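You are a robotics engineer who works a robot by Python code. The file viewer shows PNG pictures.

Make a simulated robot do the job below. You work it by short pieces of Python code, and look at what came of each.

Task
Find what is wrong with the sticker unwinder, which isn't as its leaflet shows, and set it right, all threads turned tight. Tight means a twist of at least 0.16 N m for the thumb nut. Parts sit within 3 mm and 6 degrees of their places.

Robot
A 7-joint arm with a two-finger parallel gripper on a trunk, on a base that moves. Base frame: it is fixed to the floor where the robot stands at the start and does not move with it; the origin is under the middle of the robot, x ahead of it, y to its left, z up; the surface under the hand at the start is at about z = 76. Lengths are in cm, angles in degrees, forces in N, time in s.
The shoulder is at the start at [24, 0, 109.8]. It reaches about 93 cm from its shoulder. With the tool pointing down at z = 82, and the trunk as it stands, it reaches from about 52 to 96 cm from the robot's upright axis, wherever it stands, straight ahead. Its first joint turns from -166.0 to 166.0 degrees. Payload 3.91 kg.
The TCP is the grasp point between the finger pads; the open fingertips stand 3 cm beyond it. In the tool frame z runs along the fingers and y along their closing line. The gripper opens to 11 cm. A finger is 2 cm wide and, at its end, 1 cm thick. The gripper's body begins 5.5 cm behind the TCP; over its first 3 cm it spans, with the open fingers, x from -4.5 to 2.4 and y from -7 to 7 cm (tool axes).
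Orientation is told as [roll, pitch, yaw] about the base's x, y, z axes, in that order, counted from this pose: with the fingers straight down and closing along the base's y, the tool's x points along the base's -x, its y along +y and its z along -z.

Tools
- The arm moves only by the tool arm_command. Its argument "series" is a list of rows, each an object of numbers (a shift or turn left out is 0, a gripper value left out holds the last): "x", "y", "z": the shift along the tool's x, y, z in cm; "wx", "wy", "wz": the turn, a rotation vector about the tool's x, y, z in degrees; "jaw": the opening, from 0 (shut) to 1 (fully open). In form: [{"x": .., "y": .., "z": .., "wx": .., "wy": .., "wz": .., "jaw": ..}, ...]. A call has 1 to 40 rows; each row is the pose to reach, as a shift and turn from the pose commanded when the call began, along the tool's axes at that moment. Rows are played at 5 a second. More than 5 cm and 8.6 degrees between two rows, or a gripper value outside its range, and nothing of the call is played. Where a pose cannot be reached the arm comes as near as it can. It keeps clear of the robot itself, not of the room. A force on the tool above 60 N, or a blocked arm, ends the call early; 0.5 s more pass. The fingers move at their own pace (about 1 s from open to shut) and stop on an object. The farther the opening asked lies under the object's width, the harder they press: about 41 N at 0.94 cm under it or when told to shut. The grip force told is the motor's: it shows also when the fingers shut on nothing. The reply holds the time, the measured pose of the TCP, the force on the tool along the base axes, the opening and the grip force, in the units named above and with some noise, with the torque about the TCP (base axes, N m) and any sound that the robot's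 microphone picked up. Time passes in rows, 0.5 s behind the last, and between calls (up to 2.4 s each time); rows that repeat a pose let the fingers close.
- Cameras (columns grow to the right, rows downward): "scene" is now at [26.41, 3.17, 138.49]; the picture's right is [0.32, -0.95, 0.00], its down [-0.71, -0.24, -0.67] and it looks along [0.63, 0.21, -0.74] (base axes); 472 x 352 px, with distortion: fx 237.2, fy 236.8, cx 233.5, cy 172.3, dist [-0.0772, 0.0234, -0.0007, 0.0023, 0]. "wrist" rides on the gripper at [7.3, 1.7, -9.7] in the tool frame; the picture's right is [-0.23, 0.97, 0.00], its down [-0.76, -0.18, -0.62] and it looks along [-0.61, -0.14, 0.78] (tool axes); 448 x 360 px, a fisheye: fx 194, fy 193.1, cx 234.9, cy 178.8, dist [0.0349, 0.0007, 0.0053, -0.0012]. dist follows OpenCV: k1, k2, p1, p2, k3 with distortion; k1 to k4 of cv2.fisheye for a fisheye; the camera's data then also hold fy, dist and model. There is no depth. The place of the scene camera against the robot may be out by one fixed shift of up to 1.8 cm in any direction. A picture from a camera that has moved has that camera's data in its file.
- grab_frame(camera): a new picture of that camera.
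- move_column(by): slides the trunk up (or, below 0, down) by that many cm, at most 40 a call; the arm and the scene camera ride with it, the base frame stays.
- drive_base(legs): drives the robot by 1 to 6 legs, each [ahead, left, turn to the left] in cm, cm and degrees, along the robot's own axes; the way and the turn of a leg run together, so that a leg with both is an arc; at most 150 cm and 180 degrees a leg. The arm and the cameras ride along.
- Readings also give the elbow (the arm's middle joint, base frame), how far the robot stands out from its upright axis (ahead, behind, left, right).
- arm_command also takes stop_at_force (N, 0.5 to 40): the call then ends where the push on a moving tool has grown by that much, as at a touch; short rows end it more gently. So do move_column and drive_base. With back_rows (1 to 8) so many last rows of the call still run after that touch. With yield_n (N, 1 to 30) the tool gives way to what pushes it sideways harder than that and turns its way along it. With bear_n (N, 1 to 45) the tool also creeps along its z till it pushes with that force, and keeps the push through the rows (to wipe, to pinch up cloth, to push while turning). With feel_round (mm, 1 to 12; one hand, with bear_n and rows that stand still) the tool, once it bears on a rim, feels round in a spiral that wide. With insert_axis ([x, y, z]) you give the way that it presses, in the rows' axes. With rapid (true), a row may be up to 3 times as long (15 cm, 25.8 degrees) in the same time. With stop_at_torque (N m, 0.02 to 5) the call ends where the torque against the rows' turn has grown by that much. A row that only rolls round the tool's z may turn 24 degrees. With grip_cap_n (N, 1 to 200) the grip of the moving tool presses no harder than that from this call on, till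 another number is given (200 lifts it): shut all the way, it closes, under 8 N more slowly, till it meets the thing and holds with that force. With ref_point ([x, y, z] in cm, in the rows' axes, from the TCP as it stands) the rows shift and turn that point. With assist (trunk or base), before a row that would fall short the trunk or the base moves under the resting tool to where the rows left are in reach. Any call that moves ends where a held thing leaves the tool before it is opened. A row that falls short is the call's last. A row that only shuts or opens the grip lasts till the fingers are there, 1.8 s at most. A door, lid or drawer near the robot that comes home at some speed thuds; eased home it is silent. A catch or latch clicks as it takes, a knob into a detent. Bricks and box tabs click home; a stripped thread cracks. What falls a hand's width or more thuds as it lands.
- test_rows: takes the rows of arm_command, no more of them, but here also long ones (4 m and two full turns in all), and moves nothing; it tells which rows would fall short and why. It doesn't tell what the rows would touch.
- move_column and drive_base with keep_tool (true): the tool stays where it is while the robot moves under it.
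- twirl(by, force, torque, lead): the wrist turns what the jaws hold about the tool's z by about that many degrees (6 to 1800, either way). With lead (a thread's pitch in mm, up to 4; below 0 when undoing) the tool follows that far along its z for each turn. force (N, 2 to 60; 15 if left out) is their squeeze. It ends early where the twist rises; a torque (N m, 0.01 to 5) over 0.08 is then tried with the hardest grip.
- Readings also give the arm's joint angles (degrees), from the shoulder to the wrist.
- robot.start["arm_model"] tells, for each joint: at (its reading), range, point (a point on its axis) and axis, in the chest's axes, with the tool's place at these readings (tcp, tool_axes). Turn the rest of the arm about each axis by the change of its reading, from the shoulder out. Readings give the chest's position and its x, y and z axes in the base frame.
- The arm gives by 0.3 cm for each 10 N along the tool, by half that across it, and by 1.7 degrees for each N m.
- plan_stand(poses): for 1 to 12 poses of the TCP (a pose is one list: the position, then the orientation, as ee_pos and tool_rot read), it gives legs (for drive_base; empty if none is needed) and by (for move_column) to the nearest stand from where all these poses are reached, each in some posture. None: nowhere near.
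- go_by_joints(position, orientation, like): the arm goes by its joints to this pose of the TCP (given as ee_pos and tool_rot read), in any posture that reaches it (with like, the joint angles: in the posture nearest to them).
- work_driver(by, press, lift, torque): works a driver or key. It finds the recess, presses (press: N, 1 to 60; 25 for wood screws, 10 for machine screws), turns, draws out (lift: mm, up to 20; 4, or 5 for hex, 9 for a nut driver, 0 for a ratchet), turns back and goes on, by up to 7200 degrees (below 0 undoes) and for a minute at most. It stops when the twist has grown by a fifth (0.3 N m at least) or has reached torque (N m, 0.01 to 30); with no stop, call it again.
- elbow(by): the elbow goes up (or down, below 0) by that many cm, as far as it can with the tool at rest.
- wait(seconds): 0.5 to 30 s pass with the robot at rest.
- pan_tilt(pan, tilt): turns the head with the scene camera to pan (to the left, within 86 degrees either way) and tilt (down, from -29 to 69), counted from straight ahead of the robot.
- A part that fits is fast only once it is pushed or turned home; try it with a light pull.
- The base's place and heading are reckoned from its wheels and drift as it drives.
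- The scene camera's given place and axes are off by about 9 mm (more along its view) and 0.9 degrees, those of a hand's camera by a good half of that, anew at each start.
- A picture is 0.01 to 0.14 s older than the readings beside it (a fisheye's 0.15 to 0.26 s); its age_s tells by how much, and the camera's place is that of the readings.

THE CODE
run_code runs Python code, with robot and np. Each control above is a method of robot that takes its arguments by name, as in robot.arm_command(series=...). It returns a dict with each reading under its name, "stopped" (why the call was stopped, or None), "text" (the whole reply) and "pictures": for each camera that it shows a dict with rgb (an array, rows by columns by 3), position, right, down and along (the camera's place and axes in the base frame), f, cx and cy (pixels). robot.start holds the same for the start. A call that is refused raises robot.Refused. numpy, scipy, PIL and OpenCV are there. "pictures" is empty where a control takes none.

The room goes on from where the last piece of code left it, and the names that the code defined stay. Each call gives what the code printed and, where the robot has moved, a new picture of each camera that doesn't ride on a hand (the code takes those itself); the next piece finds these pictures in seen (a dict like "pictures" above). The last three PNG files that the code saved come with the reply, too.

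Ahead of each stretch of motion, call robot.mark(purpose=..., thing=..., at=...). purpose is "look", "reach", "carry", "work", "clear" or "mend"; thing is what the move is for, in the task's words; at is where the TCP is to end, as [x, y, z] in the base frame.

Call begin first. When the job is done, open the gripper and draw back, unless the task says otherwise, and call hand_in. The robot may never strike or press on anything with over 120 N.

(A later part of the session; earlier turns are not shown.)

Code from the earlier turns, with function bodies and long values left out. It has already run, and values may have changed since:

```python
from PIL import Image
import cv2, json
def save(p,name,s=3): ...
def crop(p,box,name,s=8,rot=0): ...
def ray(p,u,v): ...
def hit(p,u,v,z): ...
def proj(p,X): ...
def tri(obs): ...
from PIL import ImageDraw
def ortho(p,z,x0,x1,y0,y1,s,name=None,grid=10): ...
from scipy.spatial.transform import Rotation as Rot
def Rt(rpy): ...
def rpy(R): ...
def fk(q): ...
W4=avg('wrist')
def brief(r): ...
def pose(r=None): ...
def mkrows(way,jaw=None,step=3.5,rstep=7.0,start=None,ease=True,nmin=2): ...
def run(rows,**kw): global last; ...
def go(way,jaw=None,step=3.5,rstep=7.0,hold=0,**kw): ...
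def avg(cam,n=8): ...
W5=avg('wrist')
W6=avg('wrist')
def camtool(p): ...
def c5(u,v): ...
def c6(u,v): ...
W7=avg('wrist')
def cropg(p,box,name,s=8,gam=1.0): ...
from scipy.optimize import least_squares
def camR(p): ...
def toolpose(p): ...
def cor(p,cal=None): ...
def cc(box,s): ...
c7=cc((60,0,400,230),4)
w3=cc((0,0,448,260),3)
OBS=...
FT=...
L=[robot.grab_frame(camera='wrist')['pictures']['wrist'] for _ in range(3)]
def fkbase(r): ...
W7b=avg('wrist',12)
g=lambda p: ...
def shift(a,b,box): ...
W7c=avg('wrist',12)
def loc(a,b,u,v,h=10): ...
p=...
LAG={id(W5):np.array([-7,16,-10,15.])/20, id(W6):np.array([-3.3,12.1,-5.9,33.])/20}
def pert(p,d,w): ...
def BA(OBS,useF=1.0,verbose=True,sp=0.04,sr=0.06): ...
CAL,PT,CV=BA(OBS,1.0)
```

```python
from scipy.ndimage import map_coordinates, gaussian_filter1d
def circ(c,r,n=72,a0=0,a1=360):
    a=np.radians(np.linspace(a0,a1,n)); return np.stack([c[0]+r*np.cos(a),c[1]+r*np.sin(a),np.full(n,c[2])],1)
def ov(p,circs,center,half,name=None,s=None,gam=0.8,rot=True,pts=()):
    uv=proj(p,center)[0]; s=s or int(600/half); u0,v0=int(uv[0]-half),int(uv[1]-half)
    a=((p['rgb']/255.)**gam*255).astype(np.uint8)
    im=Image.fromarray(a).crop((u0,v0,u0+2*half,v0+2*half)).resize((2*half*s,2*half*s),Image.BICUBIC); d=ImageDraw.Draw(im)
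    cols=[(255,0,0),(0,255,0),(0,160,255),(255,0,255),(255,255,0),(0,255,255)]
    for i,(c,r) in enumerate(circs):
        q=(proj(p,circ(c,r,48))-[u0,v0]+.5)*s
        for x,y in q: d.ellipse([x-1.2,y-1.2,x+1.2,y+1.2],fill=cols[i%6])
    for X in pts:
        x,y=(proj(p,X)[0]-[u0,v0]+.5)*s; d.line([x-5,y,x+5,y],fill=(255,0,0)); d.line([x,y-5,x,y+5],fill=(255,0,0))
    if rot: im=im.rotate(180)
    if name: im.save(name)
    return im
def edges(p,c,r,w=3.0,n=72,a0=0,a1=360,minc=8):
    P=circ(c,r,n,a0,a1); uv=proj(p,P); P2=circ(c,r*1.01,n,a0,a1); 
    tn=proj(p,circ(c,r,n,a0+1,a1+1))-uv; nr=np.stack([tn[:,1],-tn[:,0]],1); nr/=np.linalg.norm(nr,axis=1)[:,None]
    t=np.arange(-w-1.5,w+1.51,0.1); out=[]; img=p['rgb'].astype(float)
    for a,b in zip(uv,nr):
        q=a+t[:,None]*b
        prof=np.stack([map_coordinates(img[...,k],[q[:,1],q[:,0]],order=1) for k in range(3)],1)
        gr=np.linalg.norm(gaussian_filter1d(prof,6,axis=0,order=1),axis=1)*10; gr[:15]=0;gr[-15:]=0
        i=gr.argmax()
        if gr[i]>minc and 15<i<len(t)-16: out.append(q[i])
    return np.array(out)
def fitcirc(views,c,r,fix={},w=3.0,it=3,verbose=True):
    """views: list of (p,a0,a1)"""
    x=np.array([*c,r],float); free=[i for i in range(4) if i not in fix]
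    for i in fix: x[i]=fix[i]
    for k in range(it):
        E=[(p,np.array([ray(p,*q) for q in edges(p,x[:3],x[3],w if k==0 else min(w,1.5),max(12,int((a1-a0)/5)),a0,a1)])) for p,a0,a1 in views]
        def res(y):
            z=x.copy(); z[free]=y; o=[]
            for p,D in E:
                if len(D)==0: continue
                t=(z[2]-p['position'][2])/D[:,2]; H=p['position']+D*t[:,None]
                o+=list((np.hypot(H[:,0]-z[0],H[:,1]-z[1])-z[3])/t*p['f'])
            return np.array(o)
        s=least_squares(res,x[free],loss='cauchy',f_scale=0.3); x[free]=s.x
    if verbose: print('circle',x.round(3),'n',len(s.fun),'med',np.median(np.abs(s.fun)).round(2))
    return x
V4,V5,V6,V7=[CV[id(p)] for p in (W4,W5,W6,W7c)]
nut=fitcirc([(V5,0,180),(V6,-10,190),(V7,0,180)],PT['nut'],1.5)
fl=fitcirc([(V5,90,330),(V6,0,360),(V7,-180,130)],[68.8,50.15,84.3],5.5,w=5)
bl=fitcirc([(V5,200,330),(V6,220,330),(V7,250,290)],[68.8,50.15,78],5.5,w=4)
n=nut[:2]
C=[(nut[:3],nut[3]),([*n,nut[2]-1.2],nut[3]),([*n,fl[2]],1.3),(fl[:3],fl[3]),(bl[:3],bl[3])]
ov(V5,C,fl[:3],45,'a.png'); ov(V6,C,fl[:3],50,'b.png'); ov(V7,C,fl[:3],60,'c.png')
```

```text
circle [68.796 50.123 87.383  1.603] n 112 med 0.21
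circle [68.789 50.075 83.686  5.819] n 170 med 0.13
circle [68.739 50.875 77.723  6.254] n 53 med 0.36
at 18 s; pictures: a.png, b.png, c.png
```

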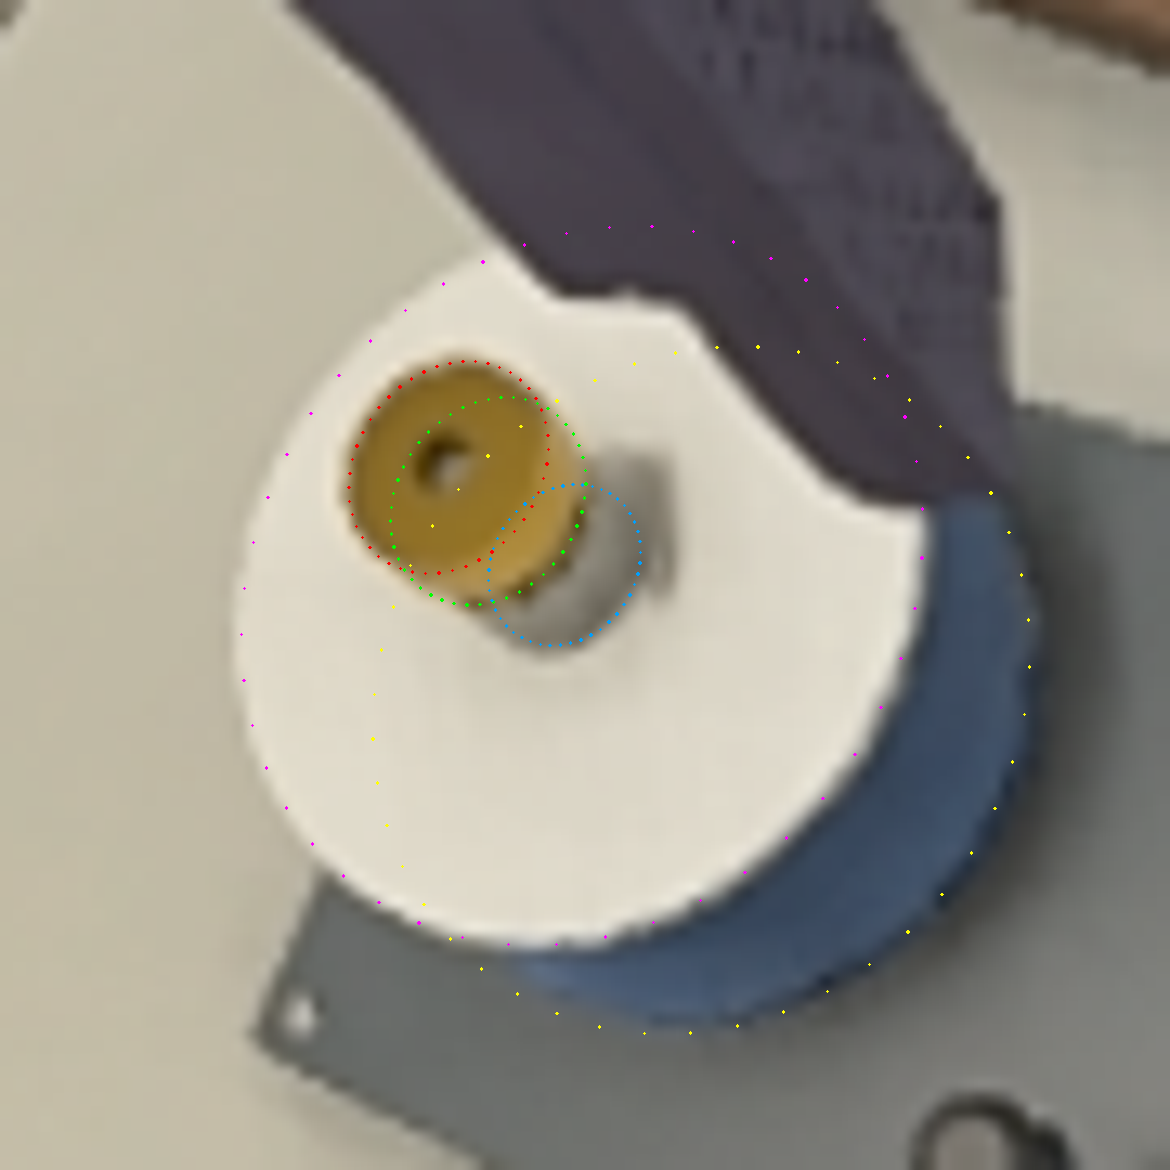

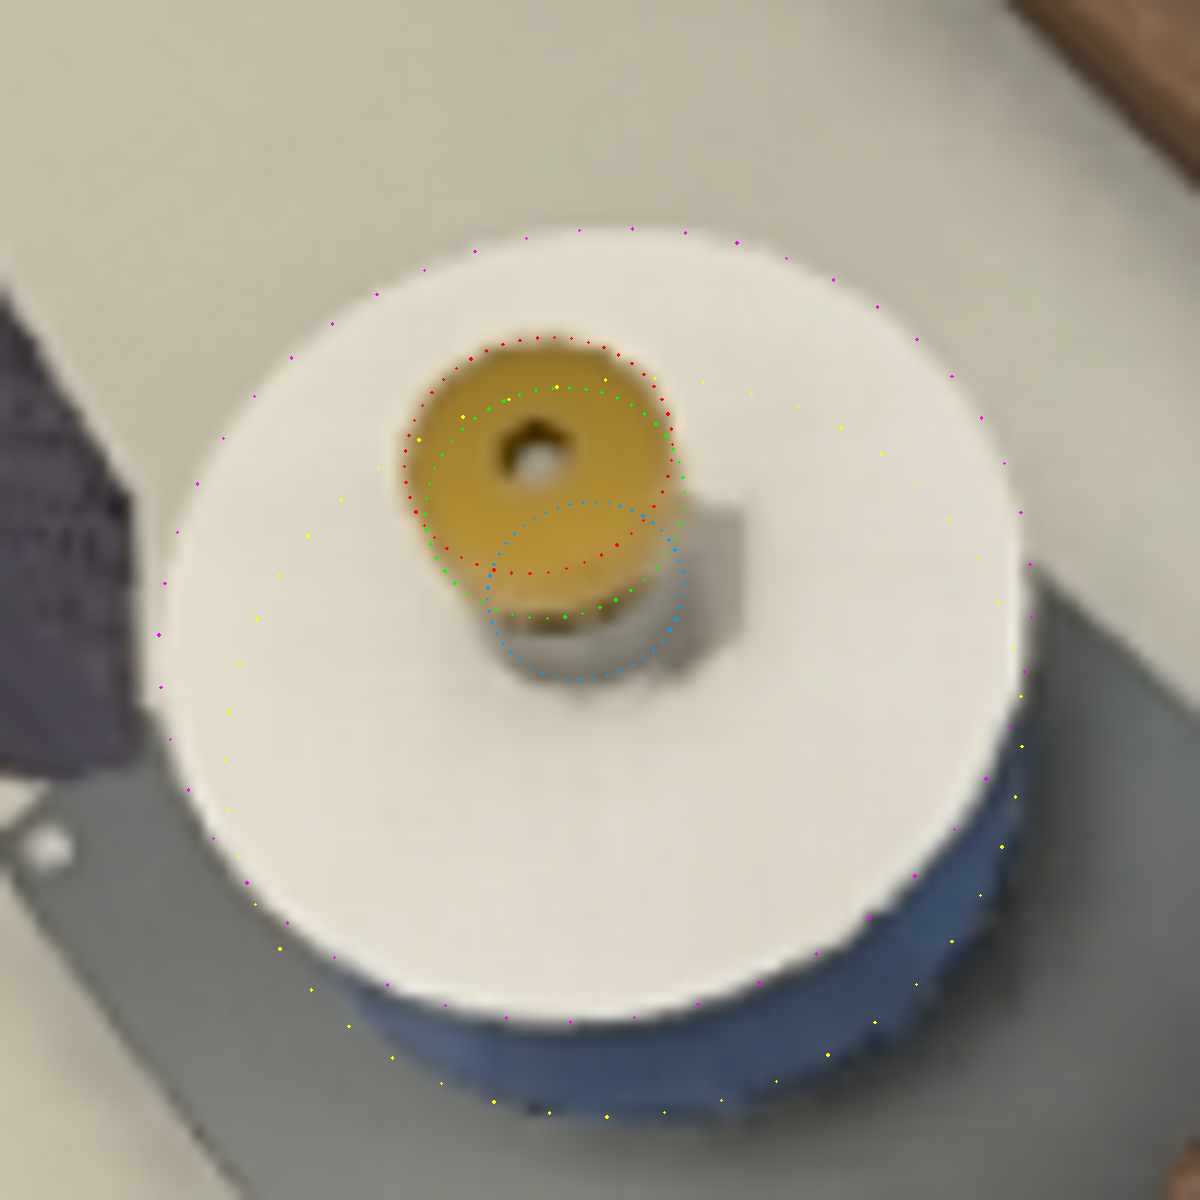

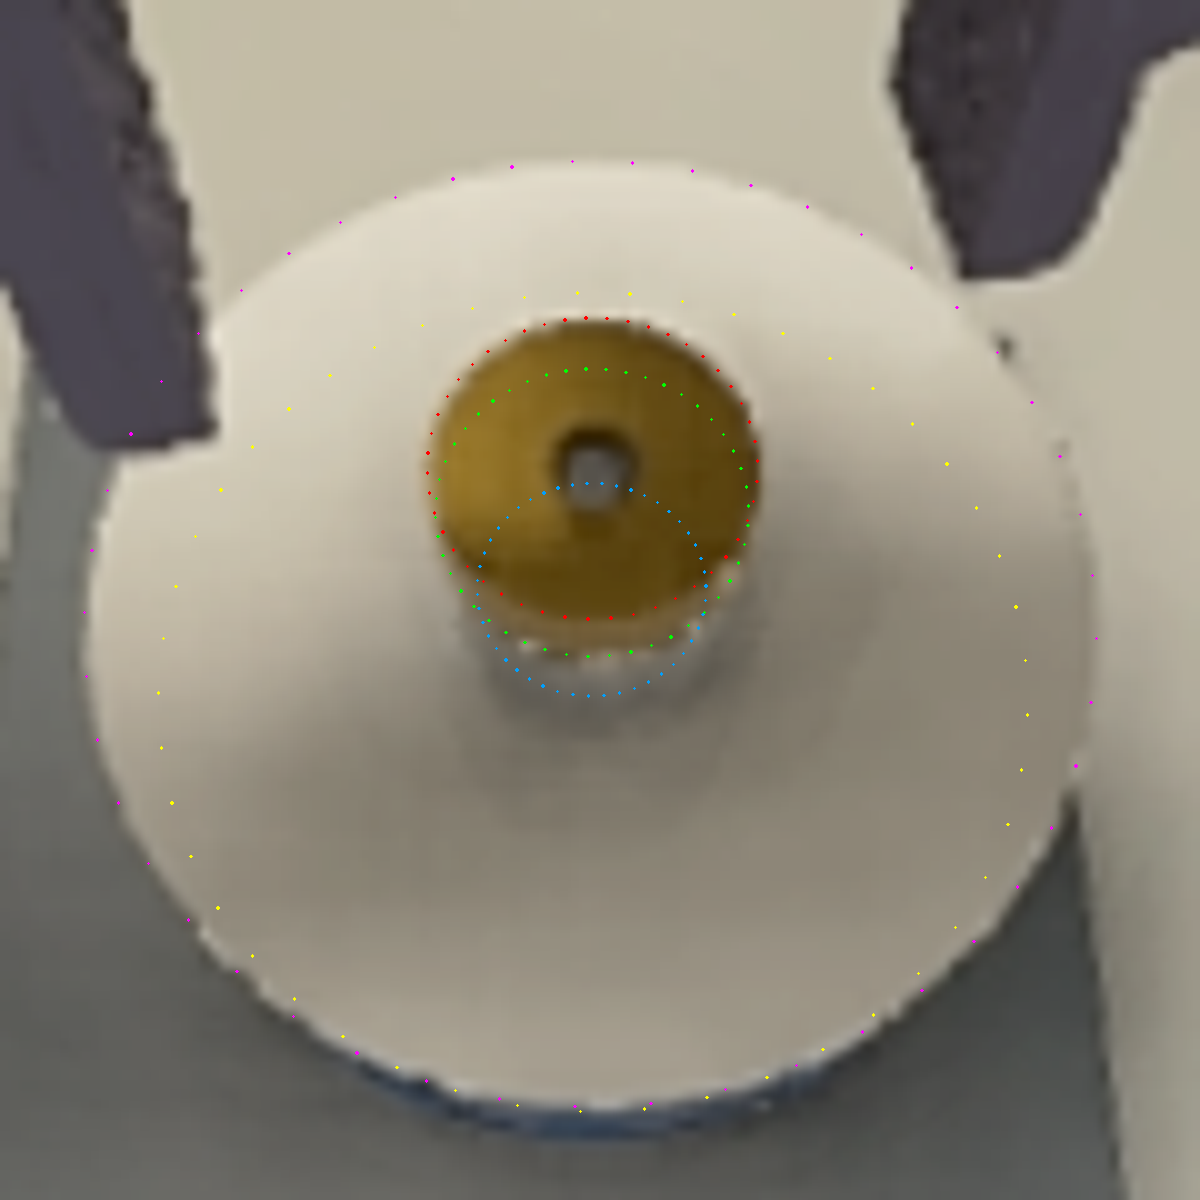

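```python
def pose(r=None):
    p=robot.grab_frame(camera='wrist')['pictures']['wrist']; return toolpose(p)
def where():
    e,R=pose(); print('TCP',e.round(2),rpy(R).round(2)); return e,R
SP=np.array([68.80,50.11])
robot.mark(purpose='reach',thing='thumb nut',at=[68.8,50.1,89.35])
go([([*SP,89.35],[0,0,110.4])],jaw=0.40,step=1.5,hold=1)
where()
W8=avg('wrist');V8=cor(W8)
n8=fitcirc([(V8,-10,230)],nut[:3],nut[3],fix={3:nut[3]})
n8=fitcirc([(V8,-10,230)],nut[:3],nut[3],fix={2:nut[2]})
e,R=toolpose(W8)
ov(V8,[(nut[:3],nut[3]),([*SP,nut[2]-1.2],nut[3]),([*SP,fl[2]],1.4),(fl[:3],fl[3])],nut[:3],60,'a.png',pts=[e+R@[sx*.92,sy*(2.2+.08),3] for sx in(1,-1) for sy in (1,-1)])
```

```text
{'stopped': None, 'ee_pos': [68.71, 50.32, 89.37], 'tool_rot': [-0.3, -0.2, 110.4], 'contact_force': [-0.1, -0.2, 0.5], 'torque': [-0.01, 0.02, 0.01], 'gripper_width': 4.44, 'grip_force': 0.0, 'joint angles': [-116.1, 85.5, 95.9, 114.9, 96.8, 86.3, 75.6], 'elbow': [33.0, 43.06, 112.52]} chest z 115.5
  >> ["joints allow a turn about the tool's z of: [90.0, -250.0]"]
TCP [68.77 50.09 89.41] [ -0.34  -0.15 110.39]
circle [68.779 49.904 87.406  1.603] n 48 med 0.15
circle [68.777 49.918 87.383  1.607] n 48 med 0.15
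at 20 s; pictures: scene, a.png
```

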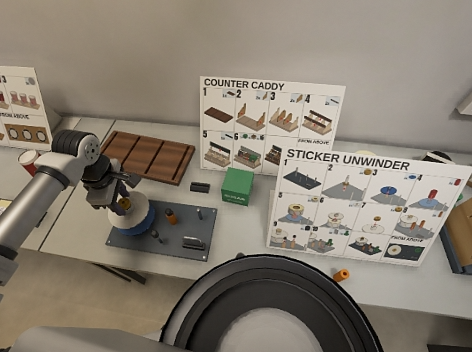

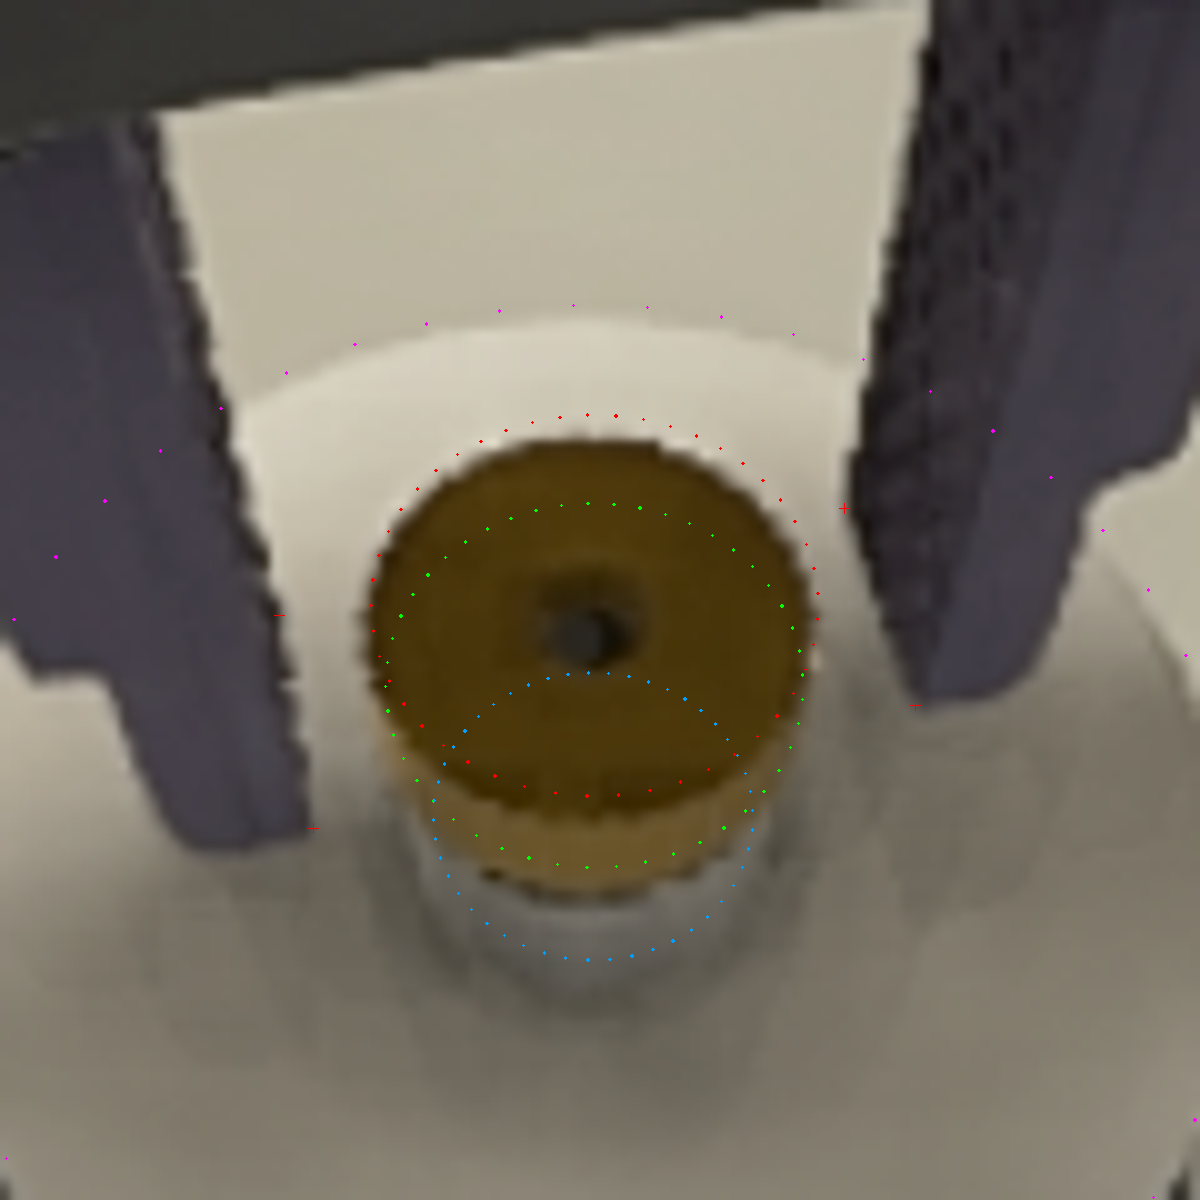

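```python
go([([68.78,49.93,89.38],[-0.1,0,110.4])],jaw=0.36)
where()
p=avg('wrist');V=cor(p); n9=fitcirc([(V,-10,230)],n8[:3],nut[3],fix={3:nut[3]})
e,R=toolpose(p); print('nut in tool',R.T@(n9[:3]-e))
```

```text
{'stopped': None, 'ee_pos': [68.68, 50.18, 89.2], 'tool_rot': [-0.3, -0.2, 110.4], 'contact_force': [0.8, 0.9, 0.0], 'torque': [0.01, 0.05, 0.02], 'gripper_width': 3.9, 'grip_force': 0.0, 'joint angles': [-116.3, 85.5, 96.0, 115.2, 96.9, 86.2, 75.4], 'elbow': [33.13, 43.21, 112.52]} chest z 115.5
  >> ["joints allow a turn about the tool's z of: [90.0, -250.0]"]
TCP [68.67 50.06 89.38] [ -0.32  -0.2  110.4 ]
circle [68.768 49.932 87.501  1.603] n 45 med 0.19
nut in tool [ 0.1597314  -0.03296083  1.8828215 ]
at 20 s; pictures: scene
```

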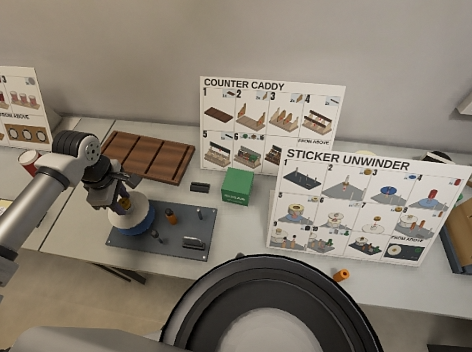

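```python
run([dict(x=0.16,y=-0.03,z=0)]*2)
where()
p=avg('wrist');V=cor(p); n9=fitcirc([(V,-10,230)],n8[:3],nut[3],fix={3:nut[3]})
e,R=toolpose(p); print('nut in tool',R.T@(n9[:3]-e))
```

```text
{'stopped': None, 'ee_pos': [68.75, 49.99, 89.18], 'tool_rot': [-0.3, -0.2, 110.4], 'contact_force': [0.0, 0.4, -0.2], 'torque': [0.0, 0.02, 0.0], 'gripper_width': 3.9, 'grip_force': 0.0, 'joint angles': [-116.2, 85.5, 96.0, 115.4, 96.9, 86.2, 75.1], 'elbow': [33.28, 42.81, 112.51]} chest z 115.5
  >> ["joints allow a turn about the tool's z of: [90.0, -250.0]"]
TCP [68.71 49.88 89.33] [ -0.35  -0.13 110.36]
circle [68.73  49.962 87.541  1.603] n 47 med 0.14
nut in tool [-0.06211119 -0.036372    1.78661696]
at 21 s; pictures: scene
```

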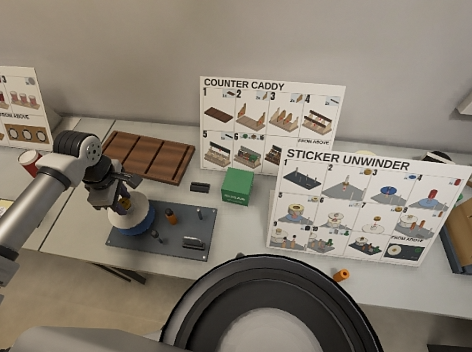

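```python
W9=avg('wrist'); print(fitcirc([(cor(W9),-10,230)],n8[:3],nut[3],fix={2:87.4}))
robot.mark(purpose='work',thing='thumb nut',at=[68.75,49.9,89.6])
last=robot.twirl(by=-720,force=25,lead=-1.25); brief(last)
where()
W10=avg('wrist');V=cor(W10); ov(V,[(n8[:3],nut[3])],n8[:3],70,'a.png')
```

```text
circle [68.719 50.05  87.4    1.623] n 47 med 0.15
[68.7190906  50.05031743 87.4         1.62265194]
{'stopped': None, 'ee_pos': [68.75, 50.09, 89.54], 'tool_rot': [-0.3, -0.3, -70.1], 'contact_force': [0.5, -0.7, -0.1], 'torque': [0.02, -0.04, 0.0], 'gripper_width': 4.75, 'grip_force': 0.2, 'joint angles': [-112.1, 102.8, 108.1, 114.7, 85.0, 68.6, -104.5], 'elbow': [35.59, 43.64, 122.84]} chest z 116.09
  >> ['mean force: [0.02, -0.15, 0.04]', 'fingers rolled: -720.0', 'strokes: 10']
TCP [68.81 50.06 89.57] [ -0.23  -0.31 -70.02]
at 89 s; pictures: scene, a.png
```

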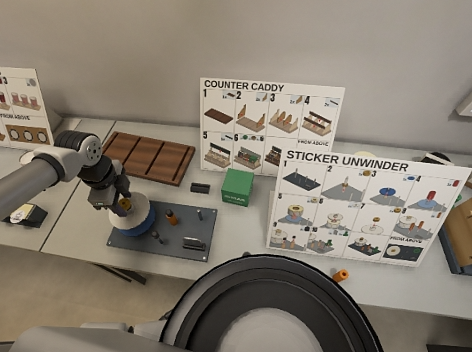

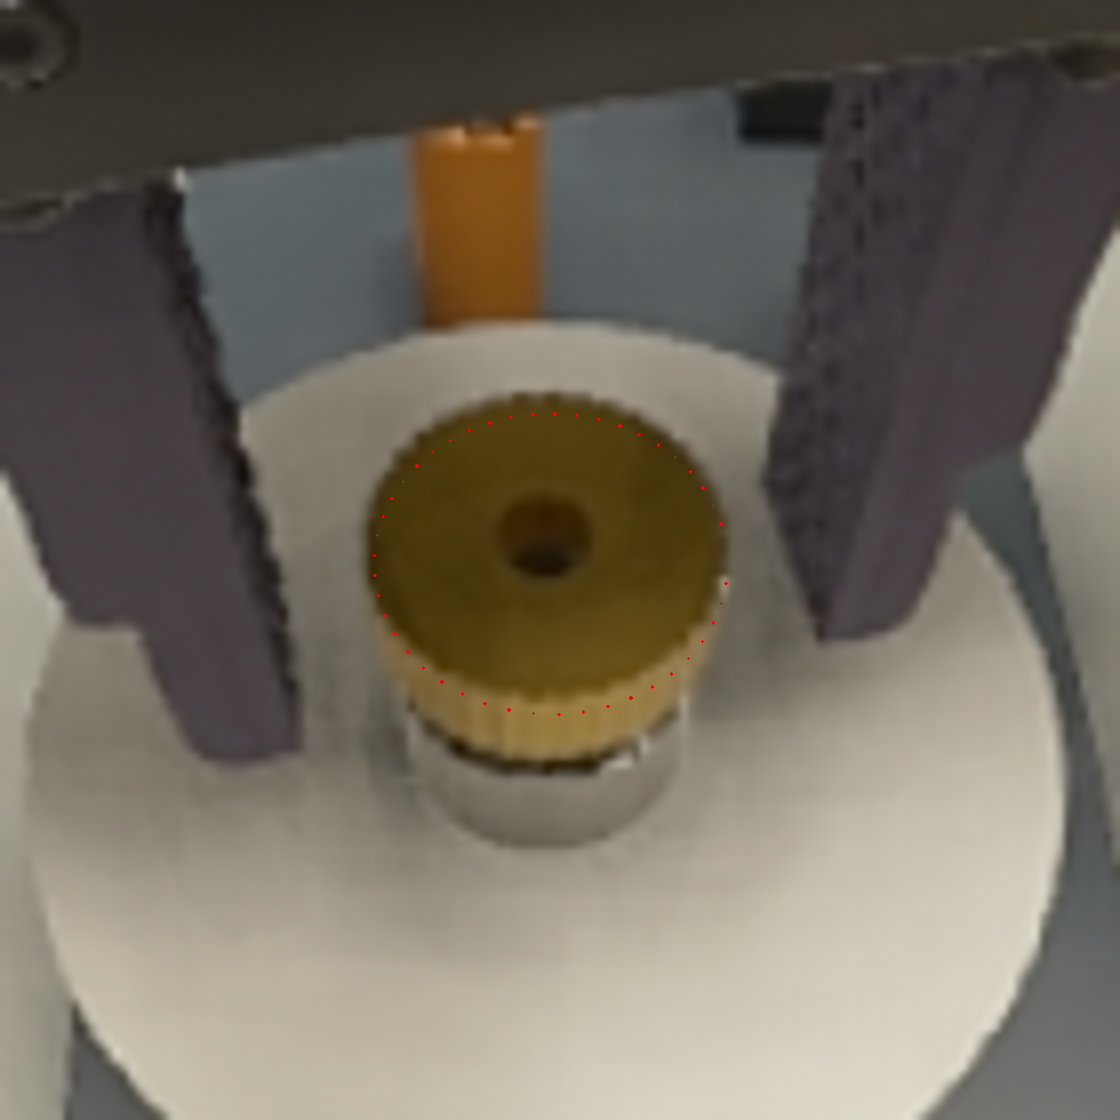

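```python
V10=cor(W10)
a=fitcirc([(V10,170,410)],[68.8,50,87.7],1.605,fix={3:1.605})
print('flange in each view, radius fixed')
for V,a0,a1 in [(V7,-180,130),(V8,60,160),(V8,200,380),(V10,0,200),(V10,260,320)]: fitcirc([(V,a0,a1)],fl[:3],fl[3],fix={2:fl[2],3:fl[3]},w=4)
fitcirc([(V8,70,140),(V8,200,380)],fl[:3],fl[3],fix={3:fl[3]},w=4)
fitcirc([(V10,0,200),(V10,260,320)],fl[:3],fl[3],fix={3:fl[3]},w=4)
e,R=toolpose(W10); print('nut in tool',R.T@(a[:3]-e))
cropg(W10,(60,0,400,230),'b.png',4,0.7)
```

```text
circle [68.821 49.991 87.812  1.605] n 48 med 0.1
flange in each view, radius fixed
circle [68.823 50.058 83.686  5.819] n 59 med 0.12
circle [68.752 49.864 83.686  5.819] n 15 med 0.1
circle [68.783 49.889 83.686  5.819] n 35 med 0.11
circle [68.82  49.998 83.686  5.819] n 39 med 0.2
circle [68.876 49.902 83.686  5.819] n 11 med 0.14
circle [68.784 49.89  83.668  5.819] n 48 med 0.13
circle [68.826 50.001 83.821  5.819] n 51 med 0.12
nut in tool [-0.05773491 -0.00666949  1.75485613]
at 89 s; pictures: b.png
```

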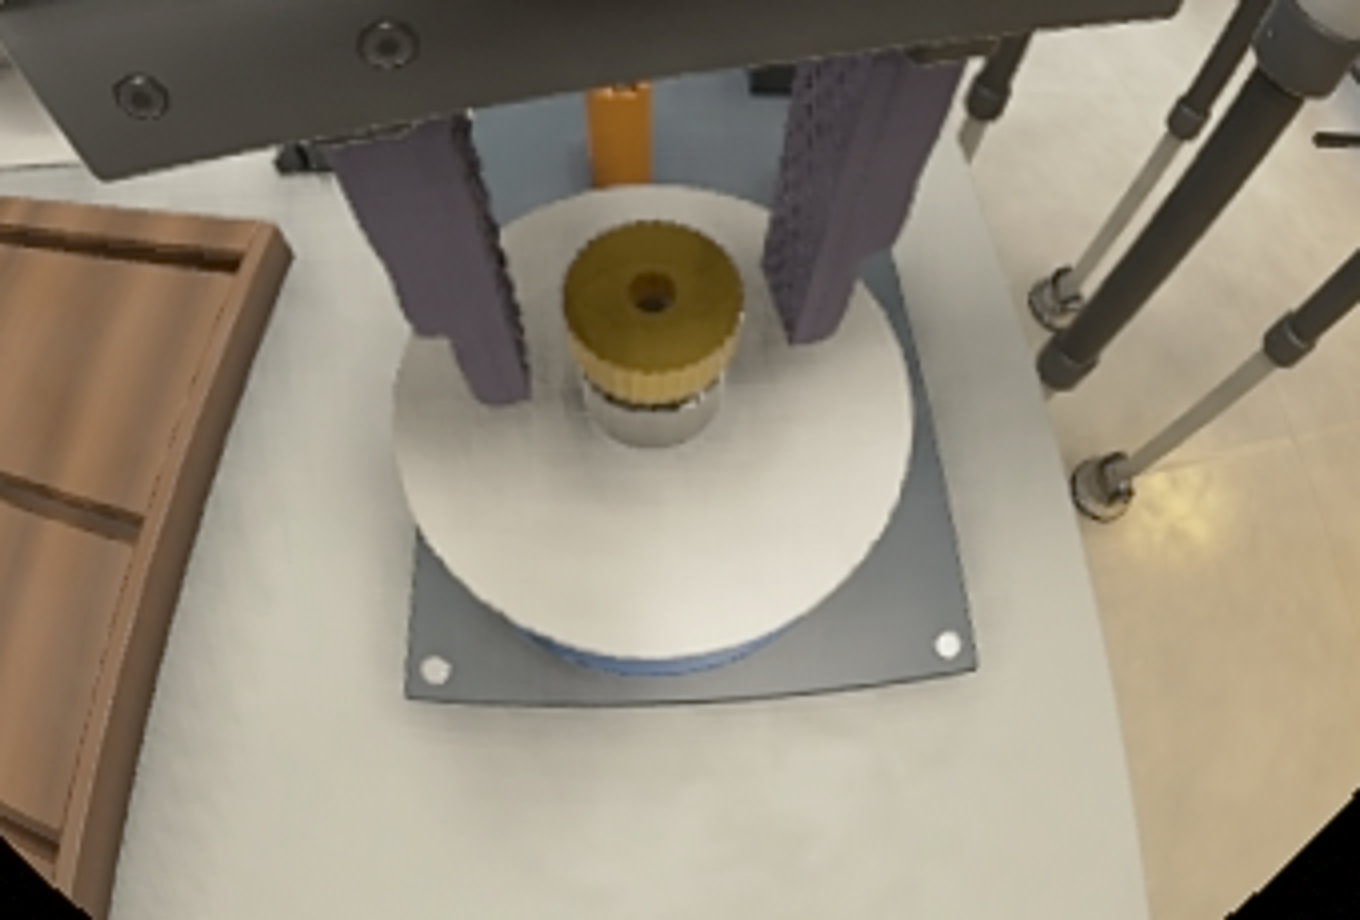

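```python
c10=cc((60,0,400,230),4)
for uv in [(1100,490),(1055,300),(1062,372)]: print(hit(V10,*c10(*uv),0))
print(hit(V7,*c7(180,768),0),hit(V5,*w3(570,775),0))
print(tri([(V10,*c10(1100,490)),(V7,*c7(180,768))]),tri([(V10,*c10(1055,300)),(V7,*c7(180,768))]))
cropg(W10,(0,0,448,360),'a.png',3,0.7); cropg(W8,(0,0,448,360),'b.png',3,0.7)
```

```text
[8.22252196e+00 2.23967340e+01 1.42108547e-14]
[10.83592805 -9.86661113  0.        ]
[11.84557775  3.34135647  0.        ]
[ 8.25838792 21.74100887  0.        ] [37.25446194 27.00027075  0.        ]
(array([ 5.62823766, 20.857776  , -4.40791488]), [array([ 0.07, -0.01]), array([0.07, 0.03])]) (array([48.64463754, 35.34634088, 67.46181644]), [array([-3.54,  0.83]), array([-3.94, -1.14])])
at 89 s; pictures: a.png, b.png
```

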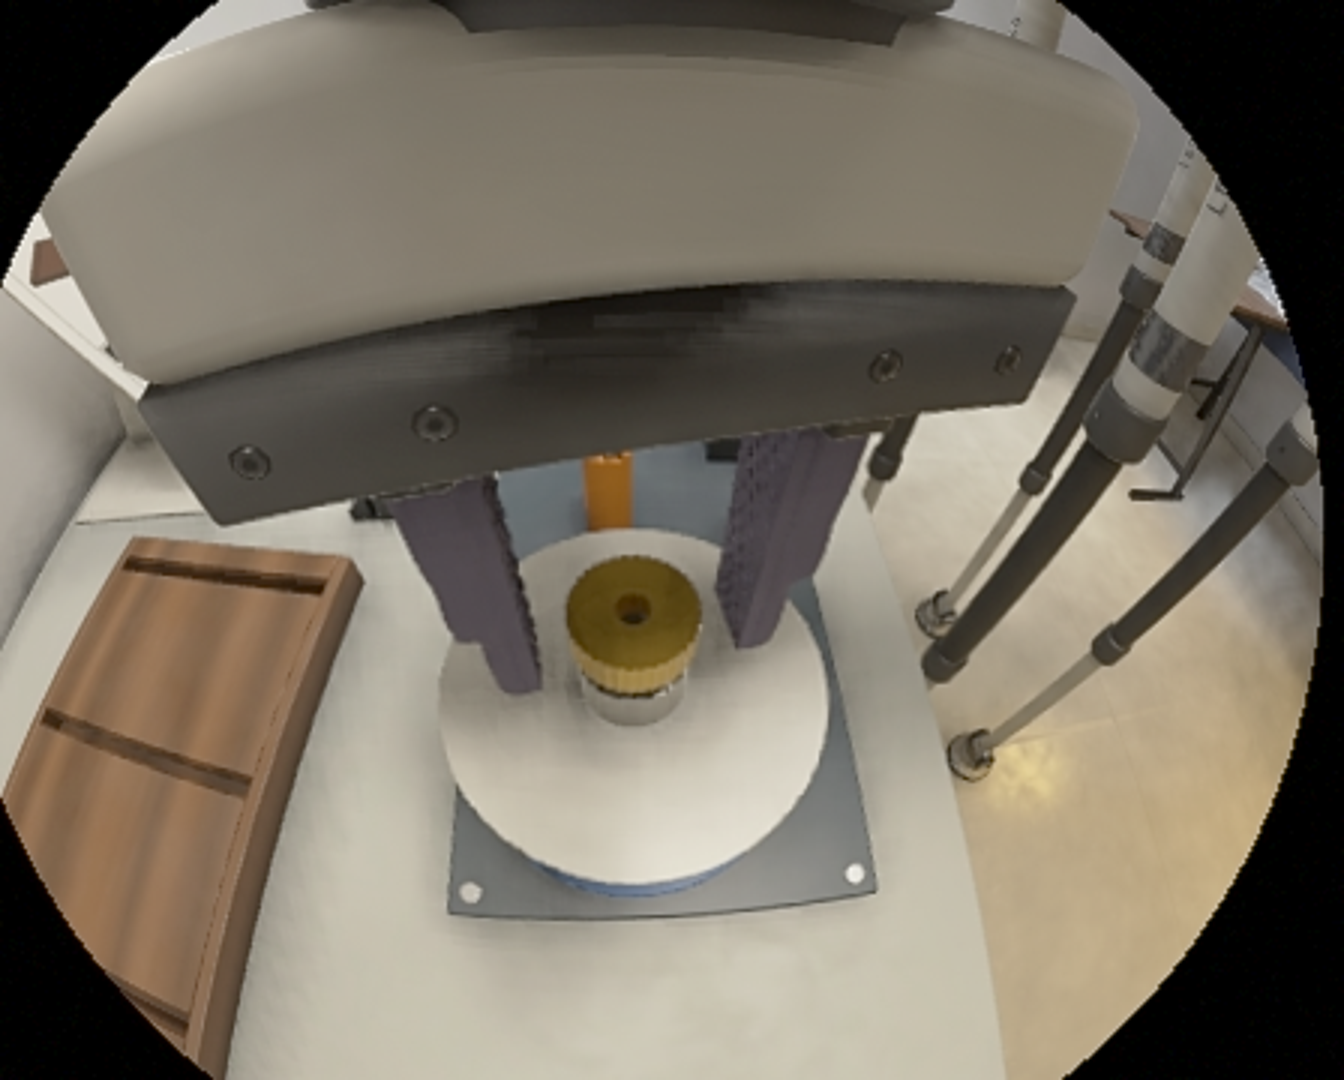

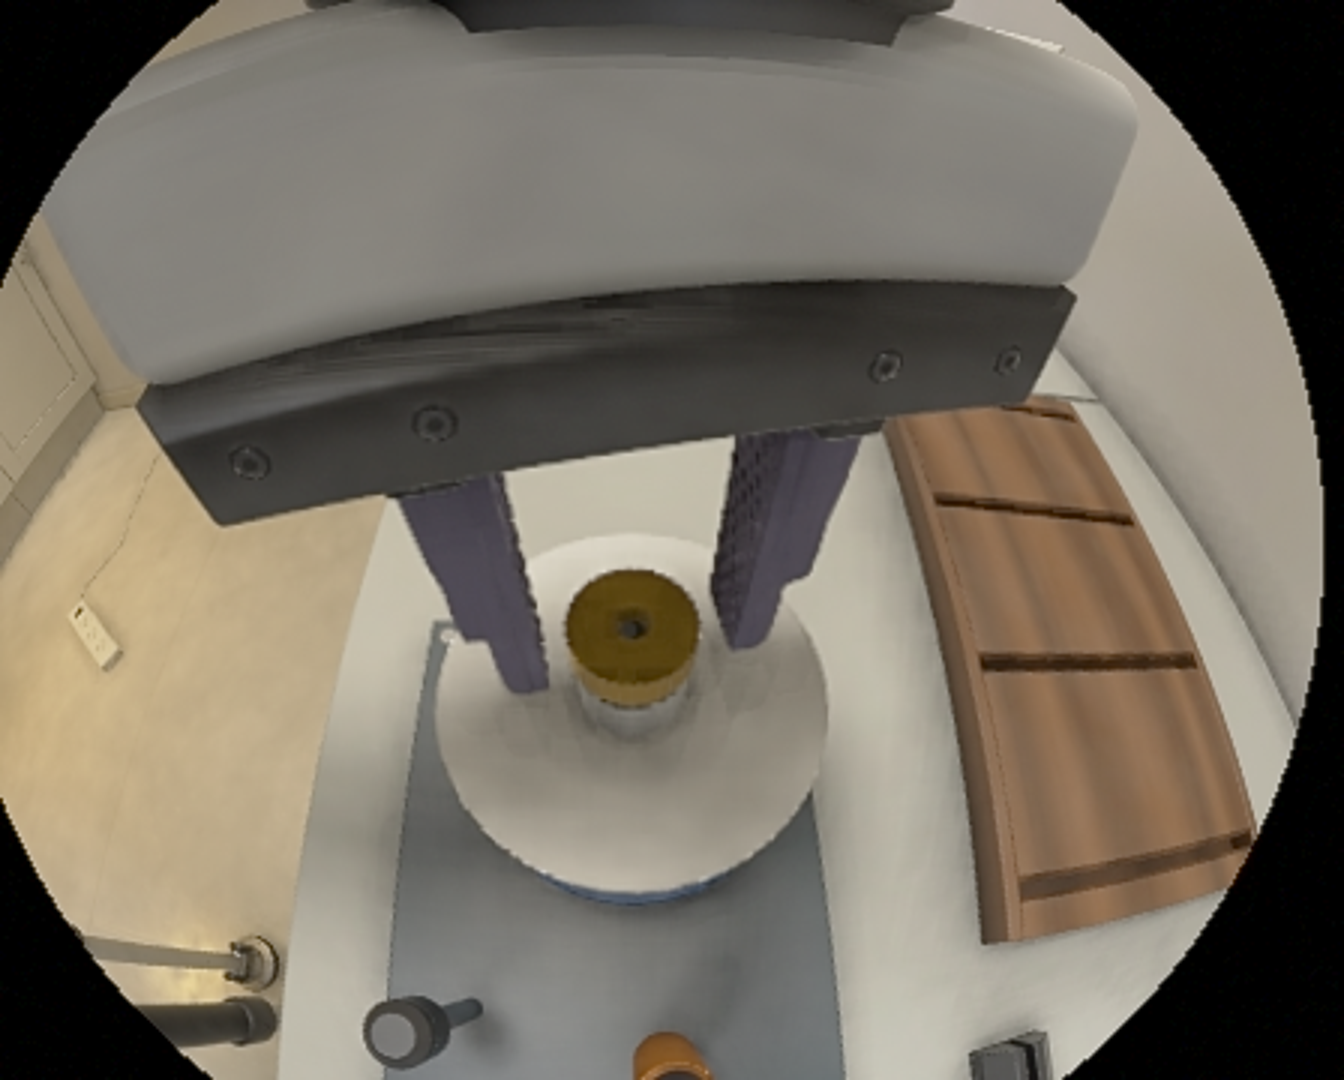

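```python
last=robot.twirl(by=-1800,force=15,lead=-1.25); brief(last)
where()
W11=avg('wrist');V=cor(W11); ov(V,[(n8[:3],nut[3])],n8[:3],70,'a.png')
```

```text
{'stopped': None, 'ee_pos': [68.68, 50.05, 89.76], 'tool_rot': [0.3, -0.7, -53.8], 'contact_force': [-0.8, 1.0, -0.4], 'torque': [0.01, 0.01, 0.0], 'gripper_width': 4.74, 'grip_force': 0.0, 'joint angles': [-110.9, 107.1, 111.6, 114.9, 81.9, 63.1, -119.8], 'elbow': [36.47, 43.1, 125.98]} chest z 116.53
  >> ['mean force: [0.05, 0.0, 0.0]', 'fingers rolled: -916.0', 'strokes: 7']
TCP [68.69 50.1  90.  ] [  0.2   -0.73 -53.78]
at 166 s; pictures: scene, a.png
```

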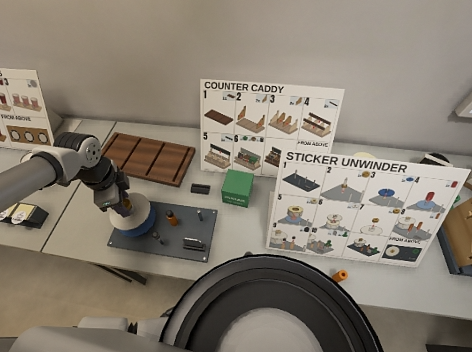

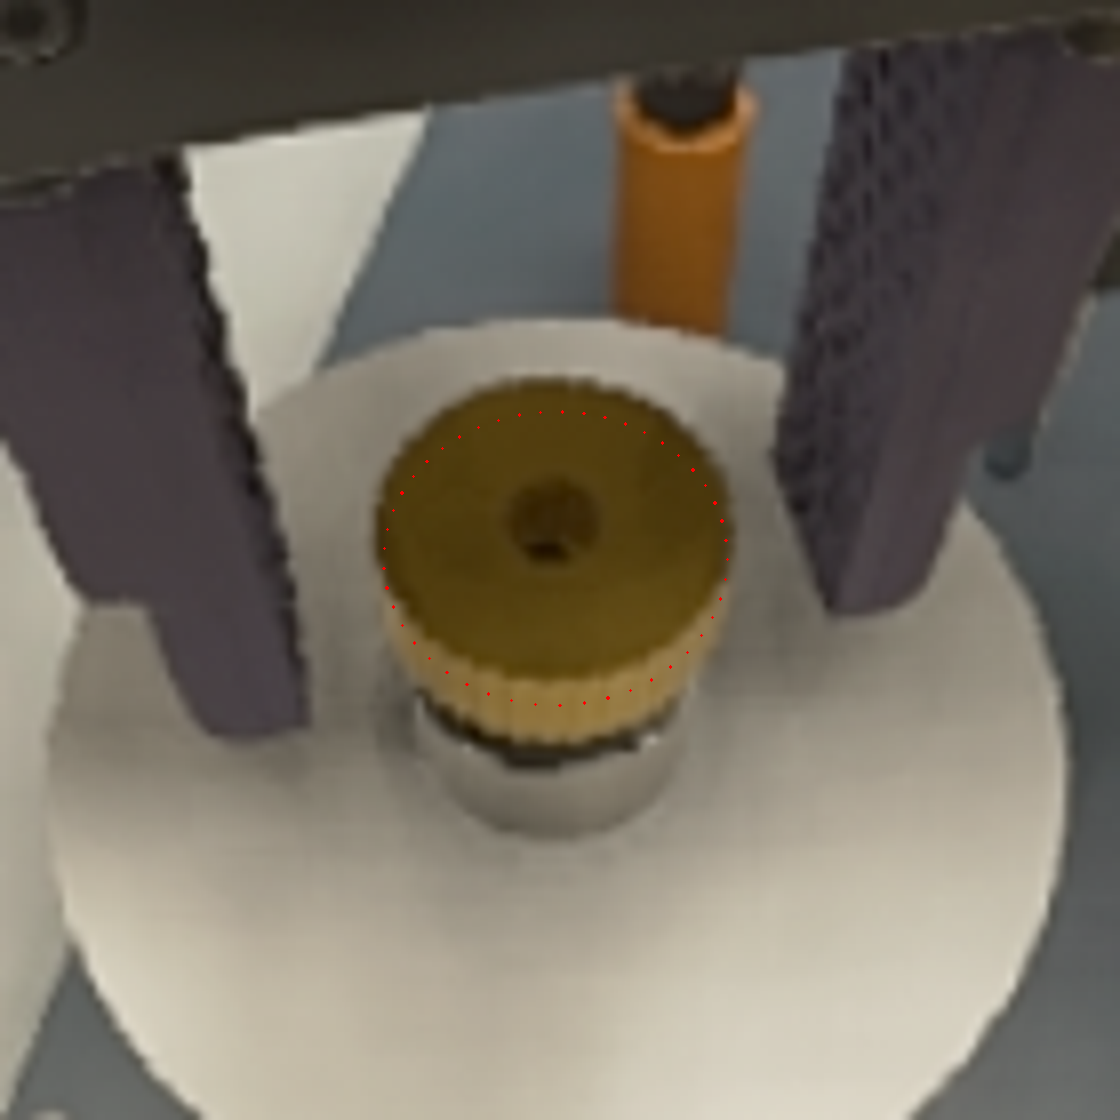

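```python
a=fitcirc([(V,170,410)],[68.8,50,88.1],1.605,fix={3:1.605})
b=fitcirc([(V,10,220),(V,280,330)],fl[:3],fl[3],fix={3:fl[3]},w=4)
e,R=toolpose(W11); print('nut in tool',R.T@(a[:3]-e),'rise',a[2]-b[2]-3.73)
if np.hypot(*(R.T@(a[:3]-e))[:2])<0.2:
    last=robot.twirl(by=-1440,force=15,lead=-1.25); brief(last)
    where()
    W12=avg('wrist');V=cor(W12); ov(V,[(n8[:3],nut[3])],n8[:3],70,'a.png')
```

```text
circle [68.741 50.032 88.102  1.605] n 48 med 0.11
circle [68.753 50.048 83.872  5.819] n 52 med 0.12
nut in tool [-0.06220141 -0.01074586  1.89607219] rise 0.49933921542593795
{'stopped': 'it has come off its thread and is still held', 'ee_pos': [68.65, 50.17, 91.59], 'tool_rot': [0.6, 0.5, -135.4], 'contact_force': [0.0, -0.1, -0.8], 'torque': [0.01, -0.02, -0.02], 'gripper_width': 3.04, 'grip_force': 32.0, 'joint angles': [-112.4, 106.5, 108.7, 115.5, 82.1, 65.7, -38.2], 'elbow': [36.02, 42.96, 126.21]} chest z 116.84
  >> ['fingers rolled: -639.0', 'strokes: 9', 'stopped: it has come off its thread and is still held']
TCP [68.73 50.05 91.58] [   0.63    0.37 -135.41]
at 248 s; pictures: scene, a.png
```

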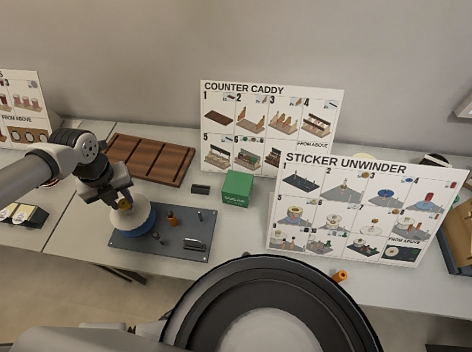

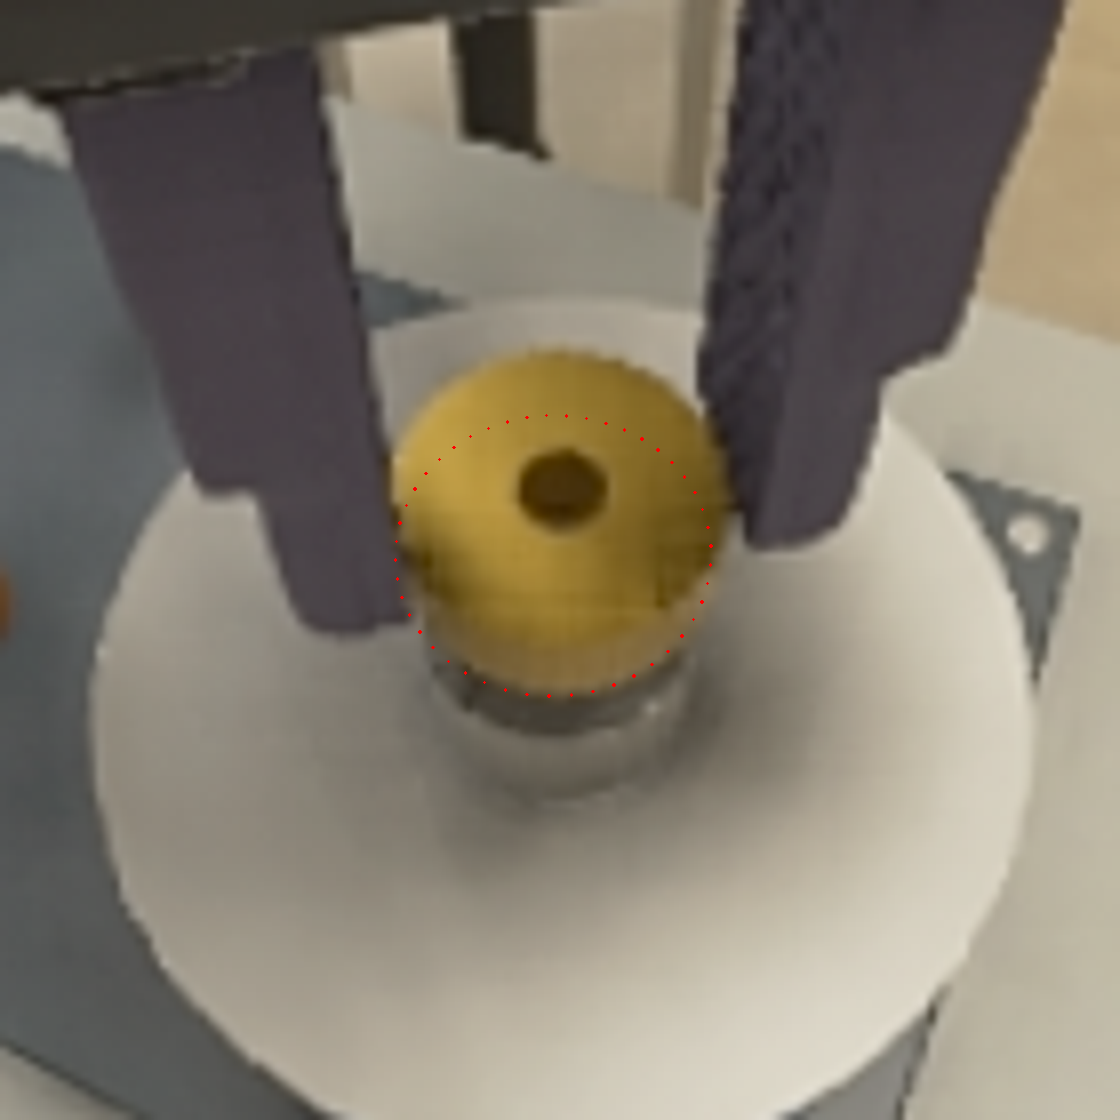

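```python
e,R=toolpose(W12)
a=fitcirc([(V,170,280),(V,0,90)],e+R@[0,0,1.9],1.605,fix={3:1.605})
print('nut in tool',R.T@(a[:3]-e))
NUTP=np.array([60.5,60.5])
robot.mark(purpose='carry',thing='thumb nut',at=[60.5,60.5,79.1])
Y=-135
go([([68.6,50.3,94],[0,0,Y]),([63,58,92],[0,0,Y]),([*NUTP,86],[0,0,Y]),([*NUTP,80.3],[0,0,Y])],step=3)
where()
p=avg('wrist');V=cor(p); cropg(p,(60,0,400,230),'b.png',4,0.7)
```

```text
circle [69.169 50.345 90.36   1.605] n 24 med 0.47
nut in tool [0.51285371 0.08223302 1.22916046]
{'stopped': None, 'ee_pos': [60.59, 60.53, 80.25], 'tool_rot': [-0.1, 0.3, -135.0], 'contact_force': [0.1, -1.9, 4.4], 'torque': [-0.03, -0.04, -0.03], 'gripper_width': 3.03, 'grip_force': 40.6, 'joint angles': [-114.0, 96.1, 119.9, 95.5, 86.3, 59.5, -19.0], 'elbow': [33.81, 43.33, 118.74]} chest z 116.84
  >> ["joints allow a turn about the tool's z of: [190.0, -150.0]"]
TCP [60.66 60.53 80.36] [-5.0000e-02  3.5000e-01 -1.3489e+02]
at 250 s; pictures: scene, b.png
```

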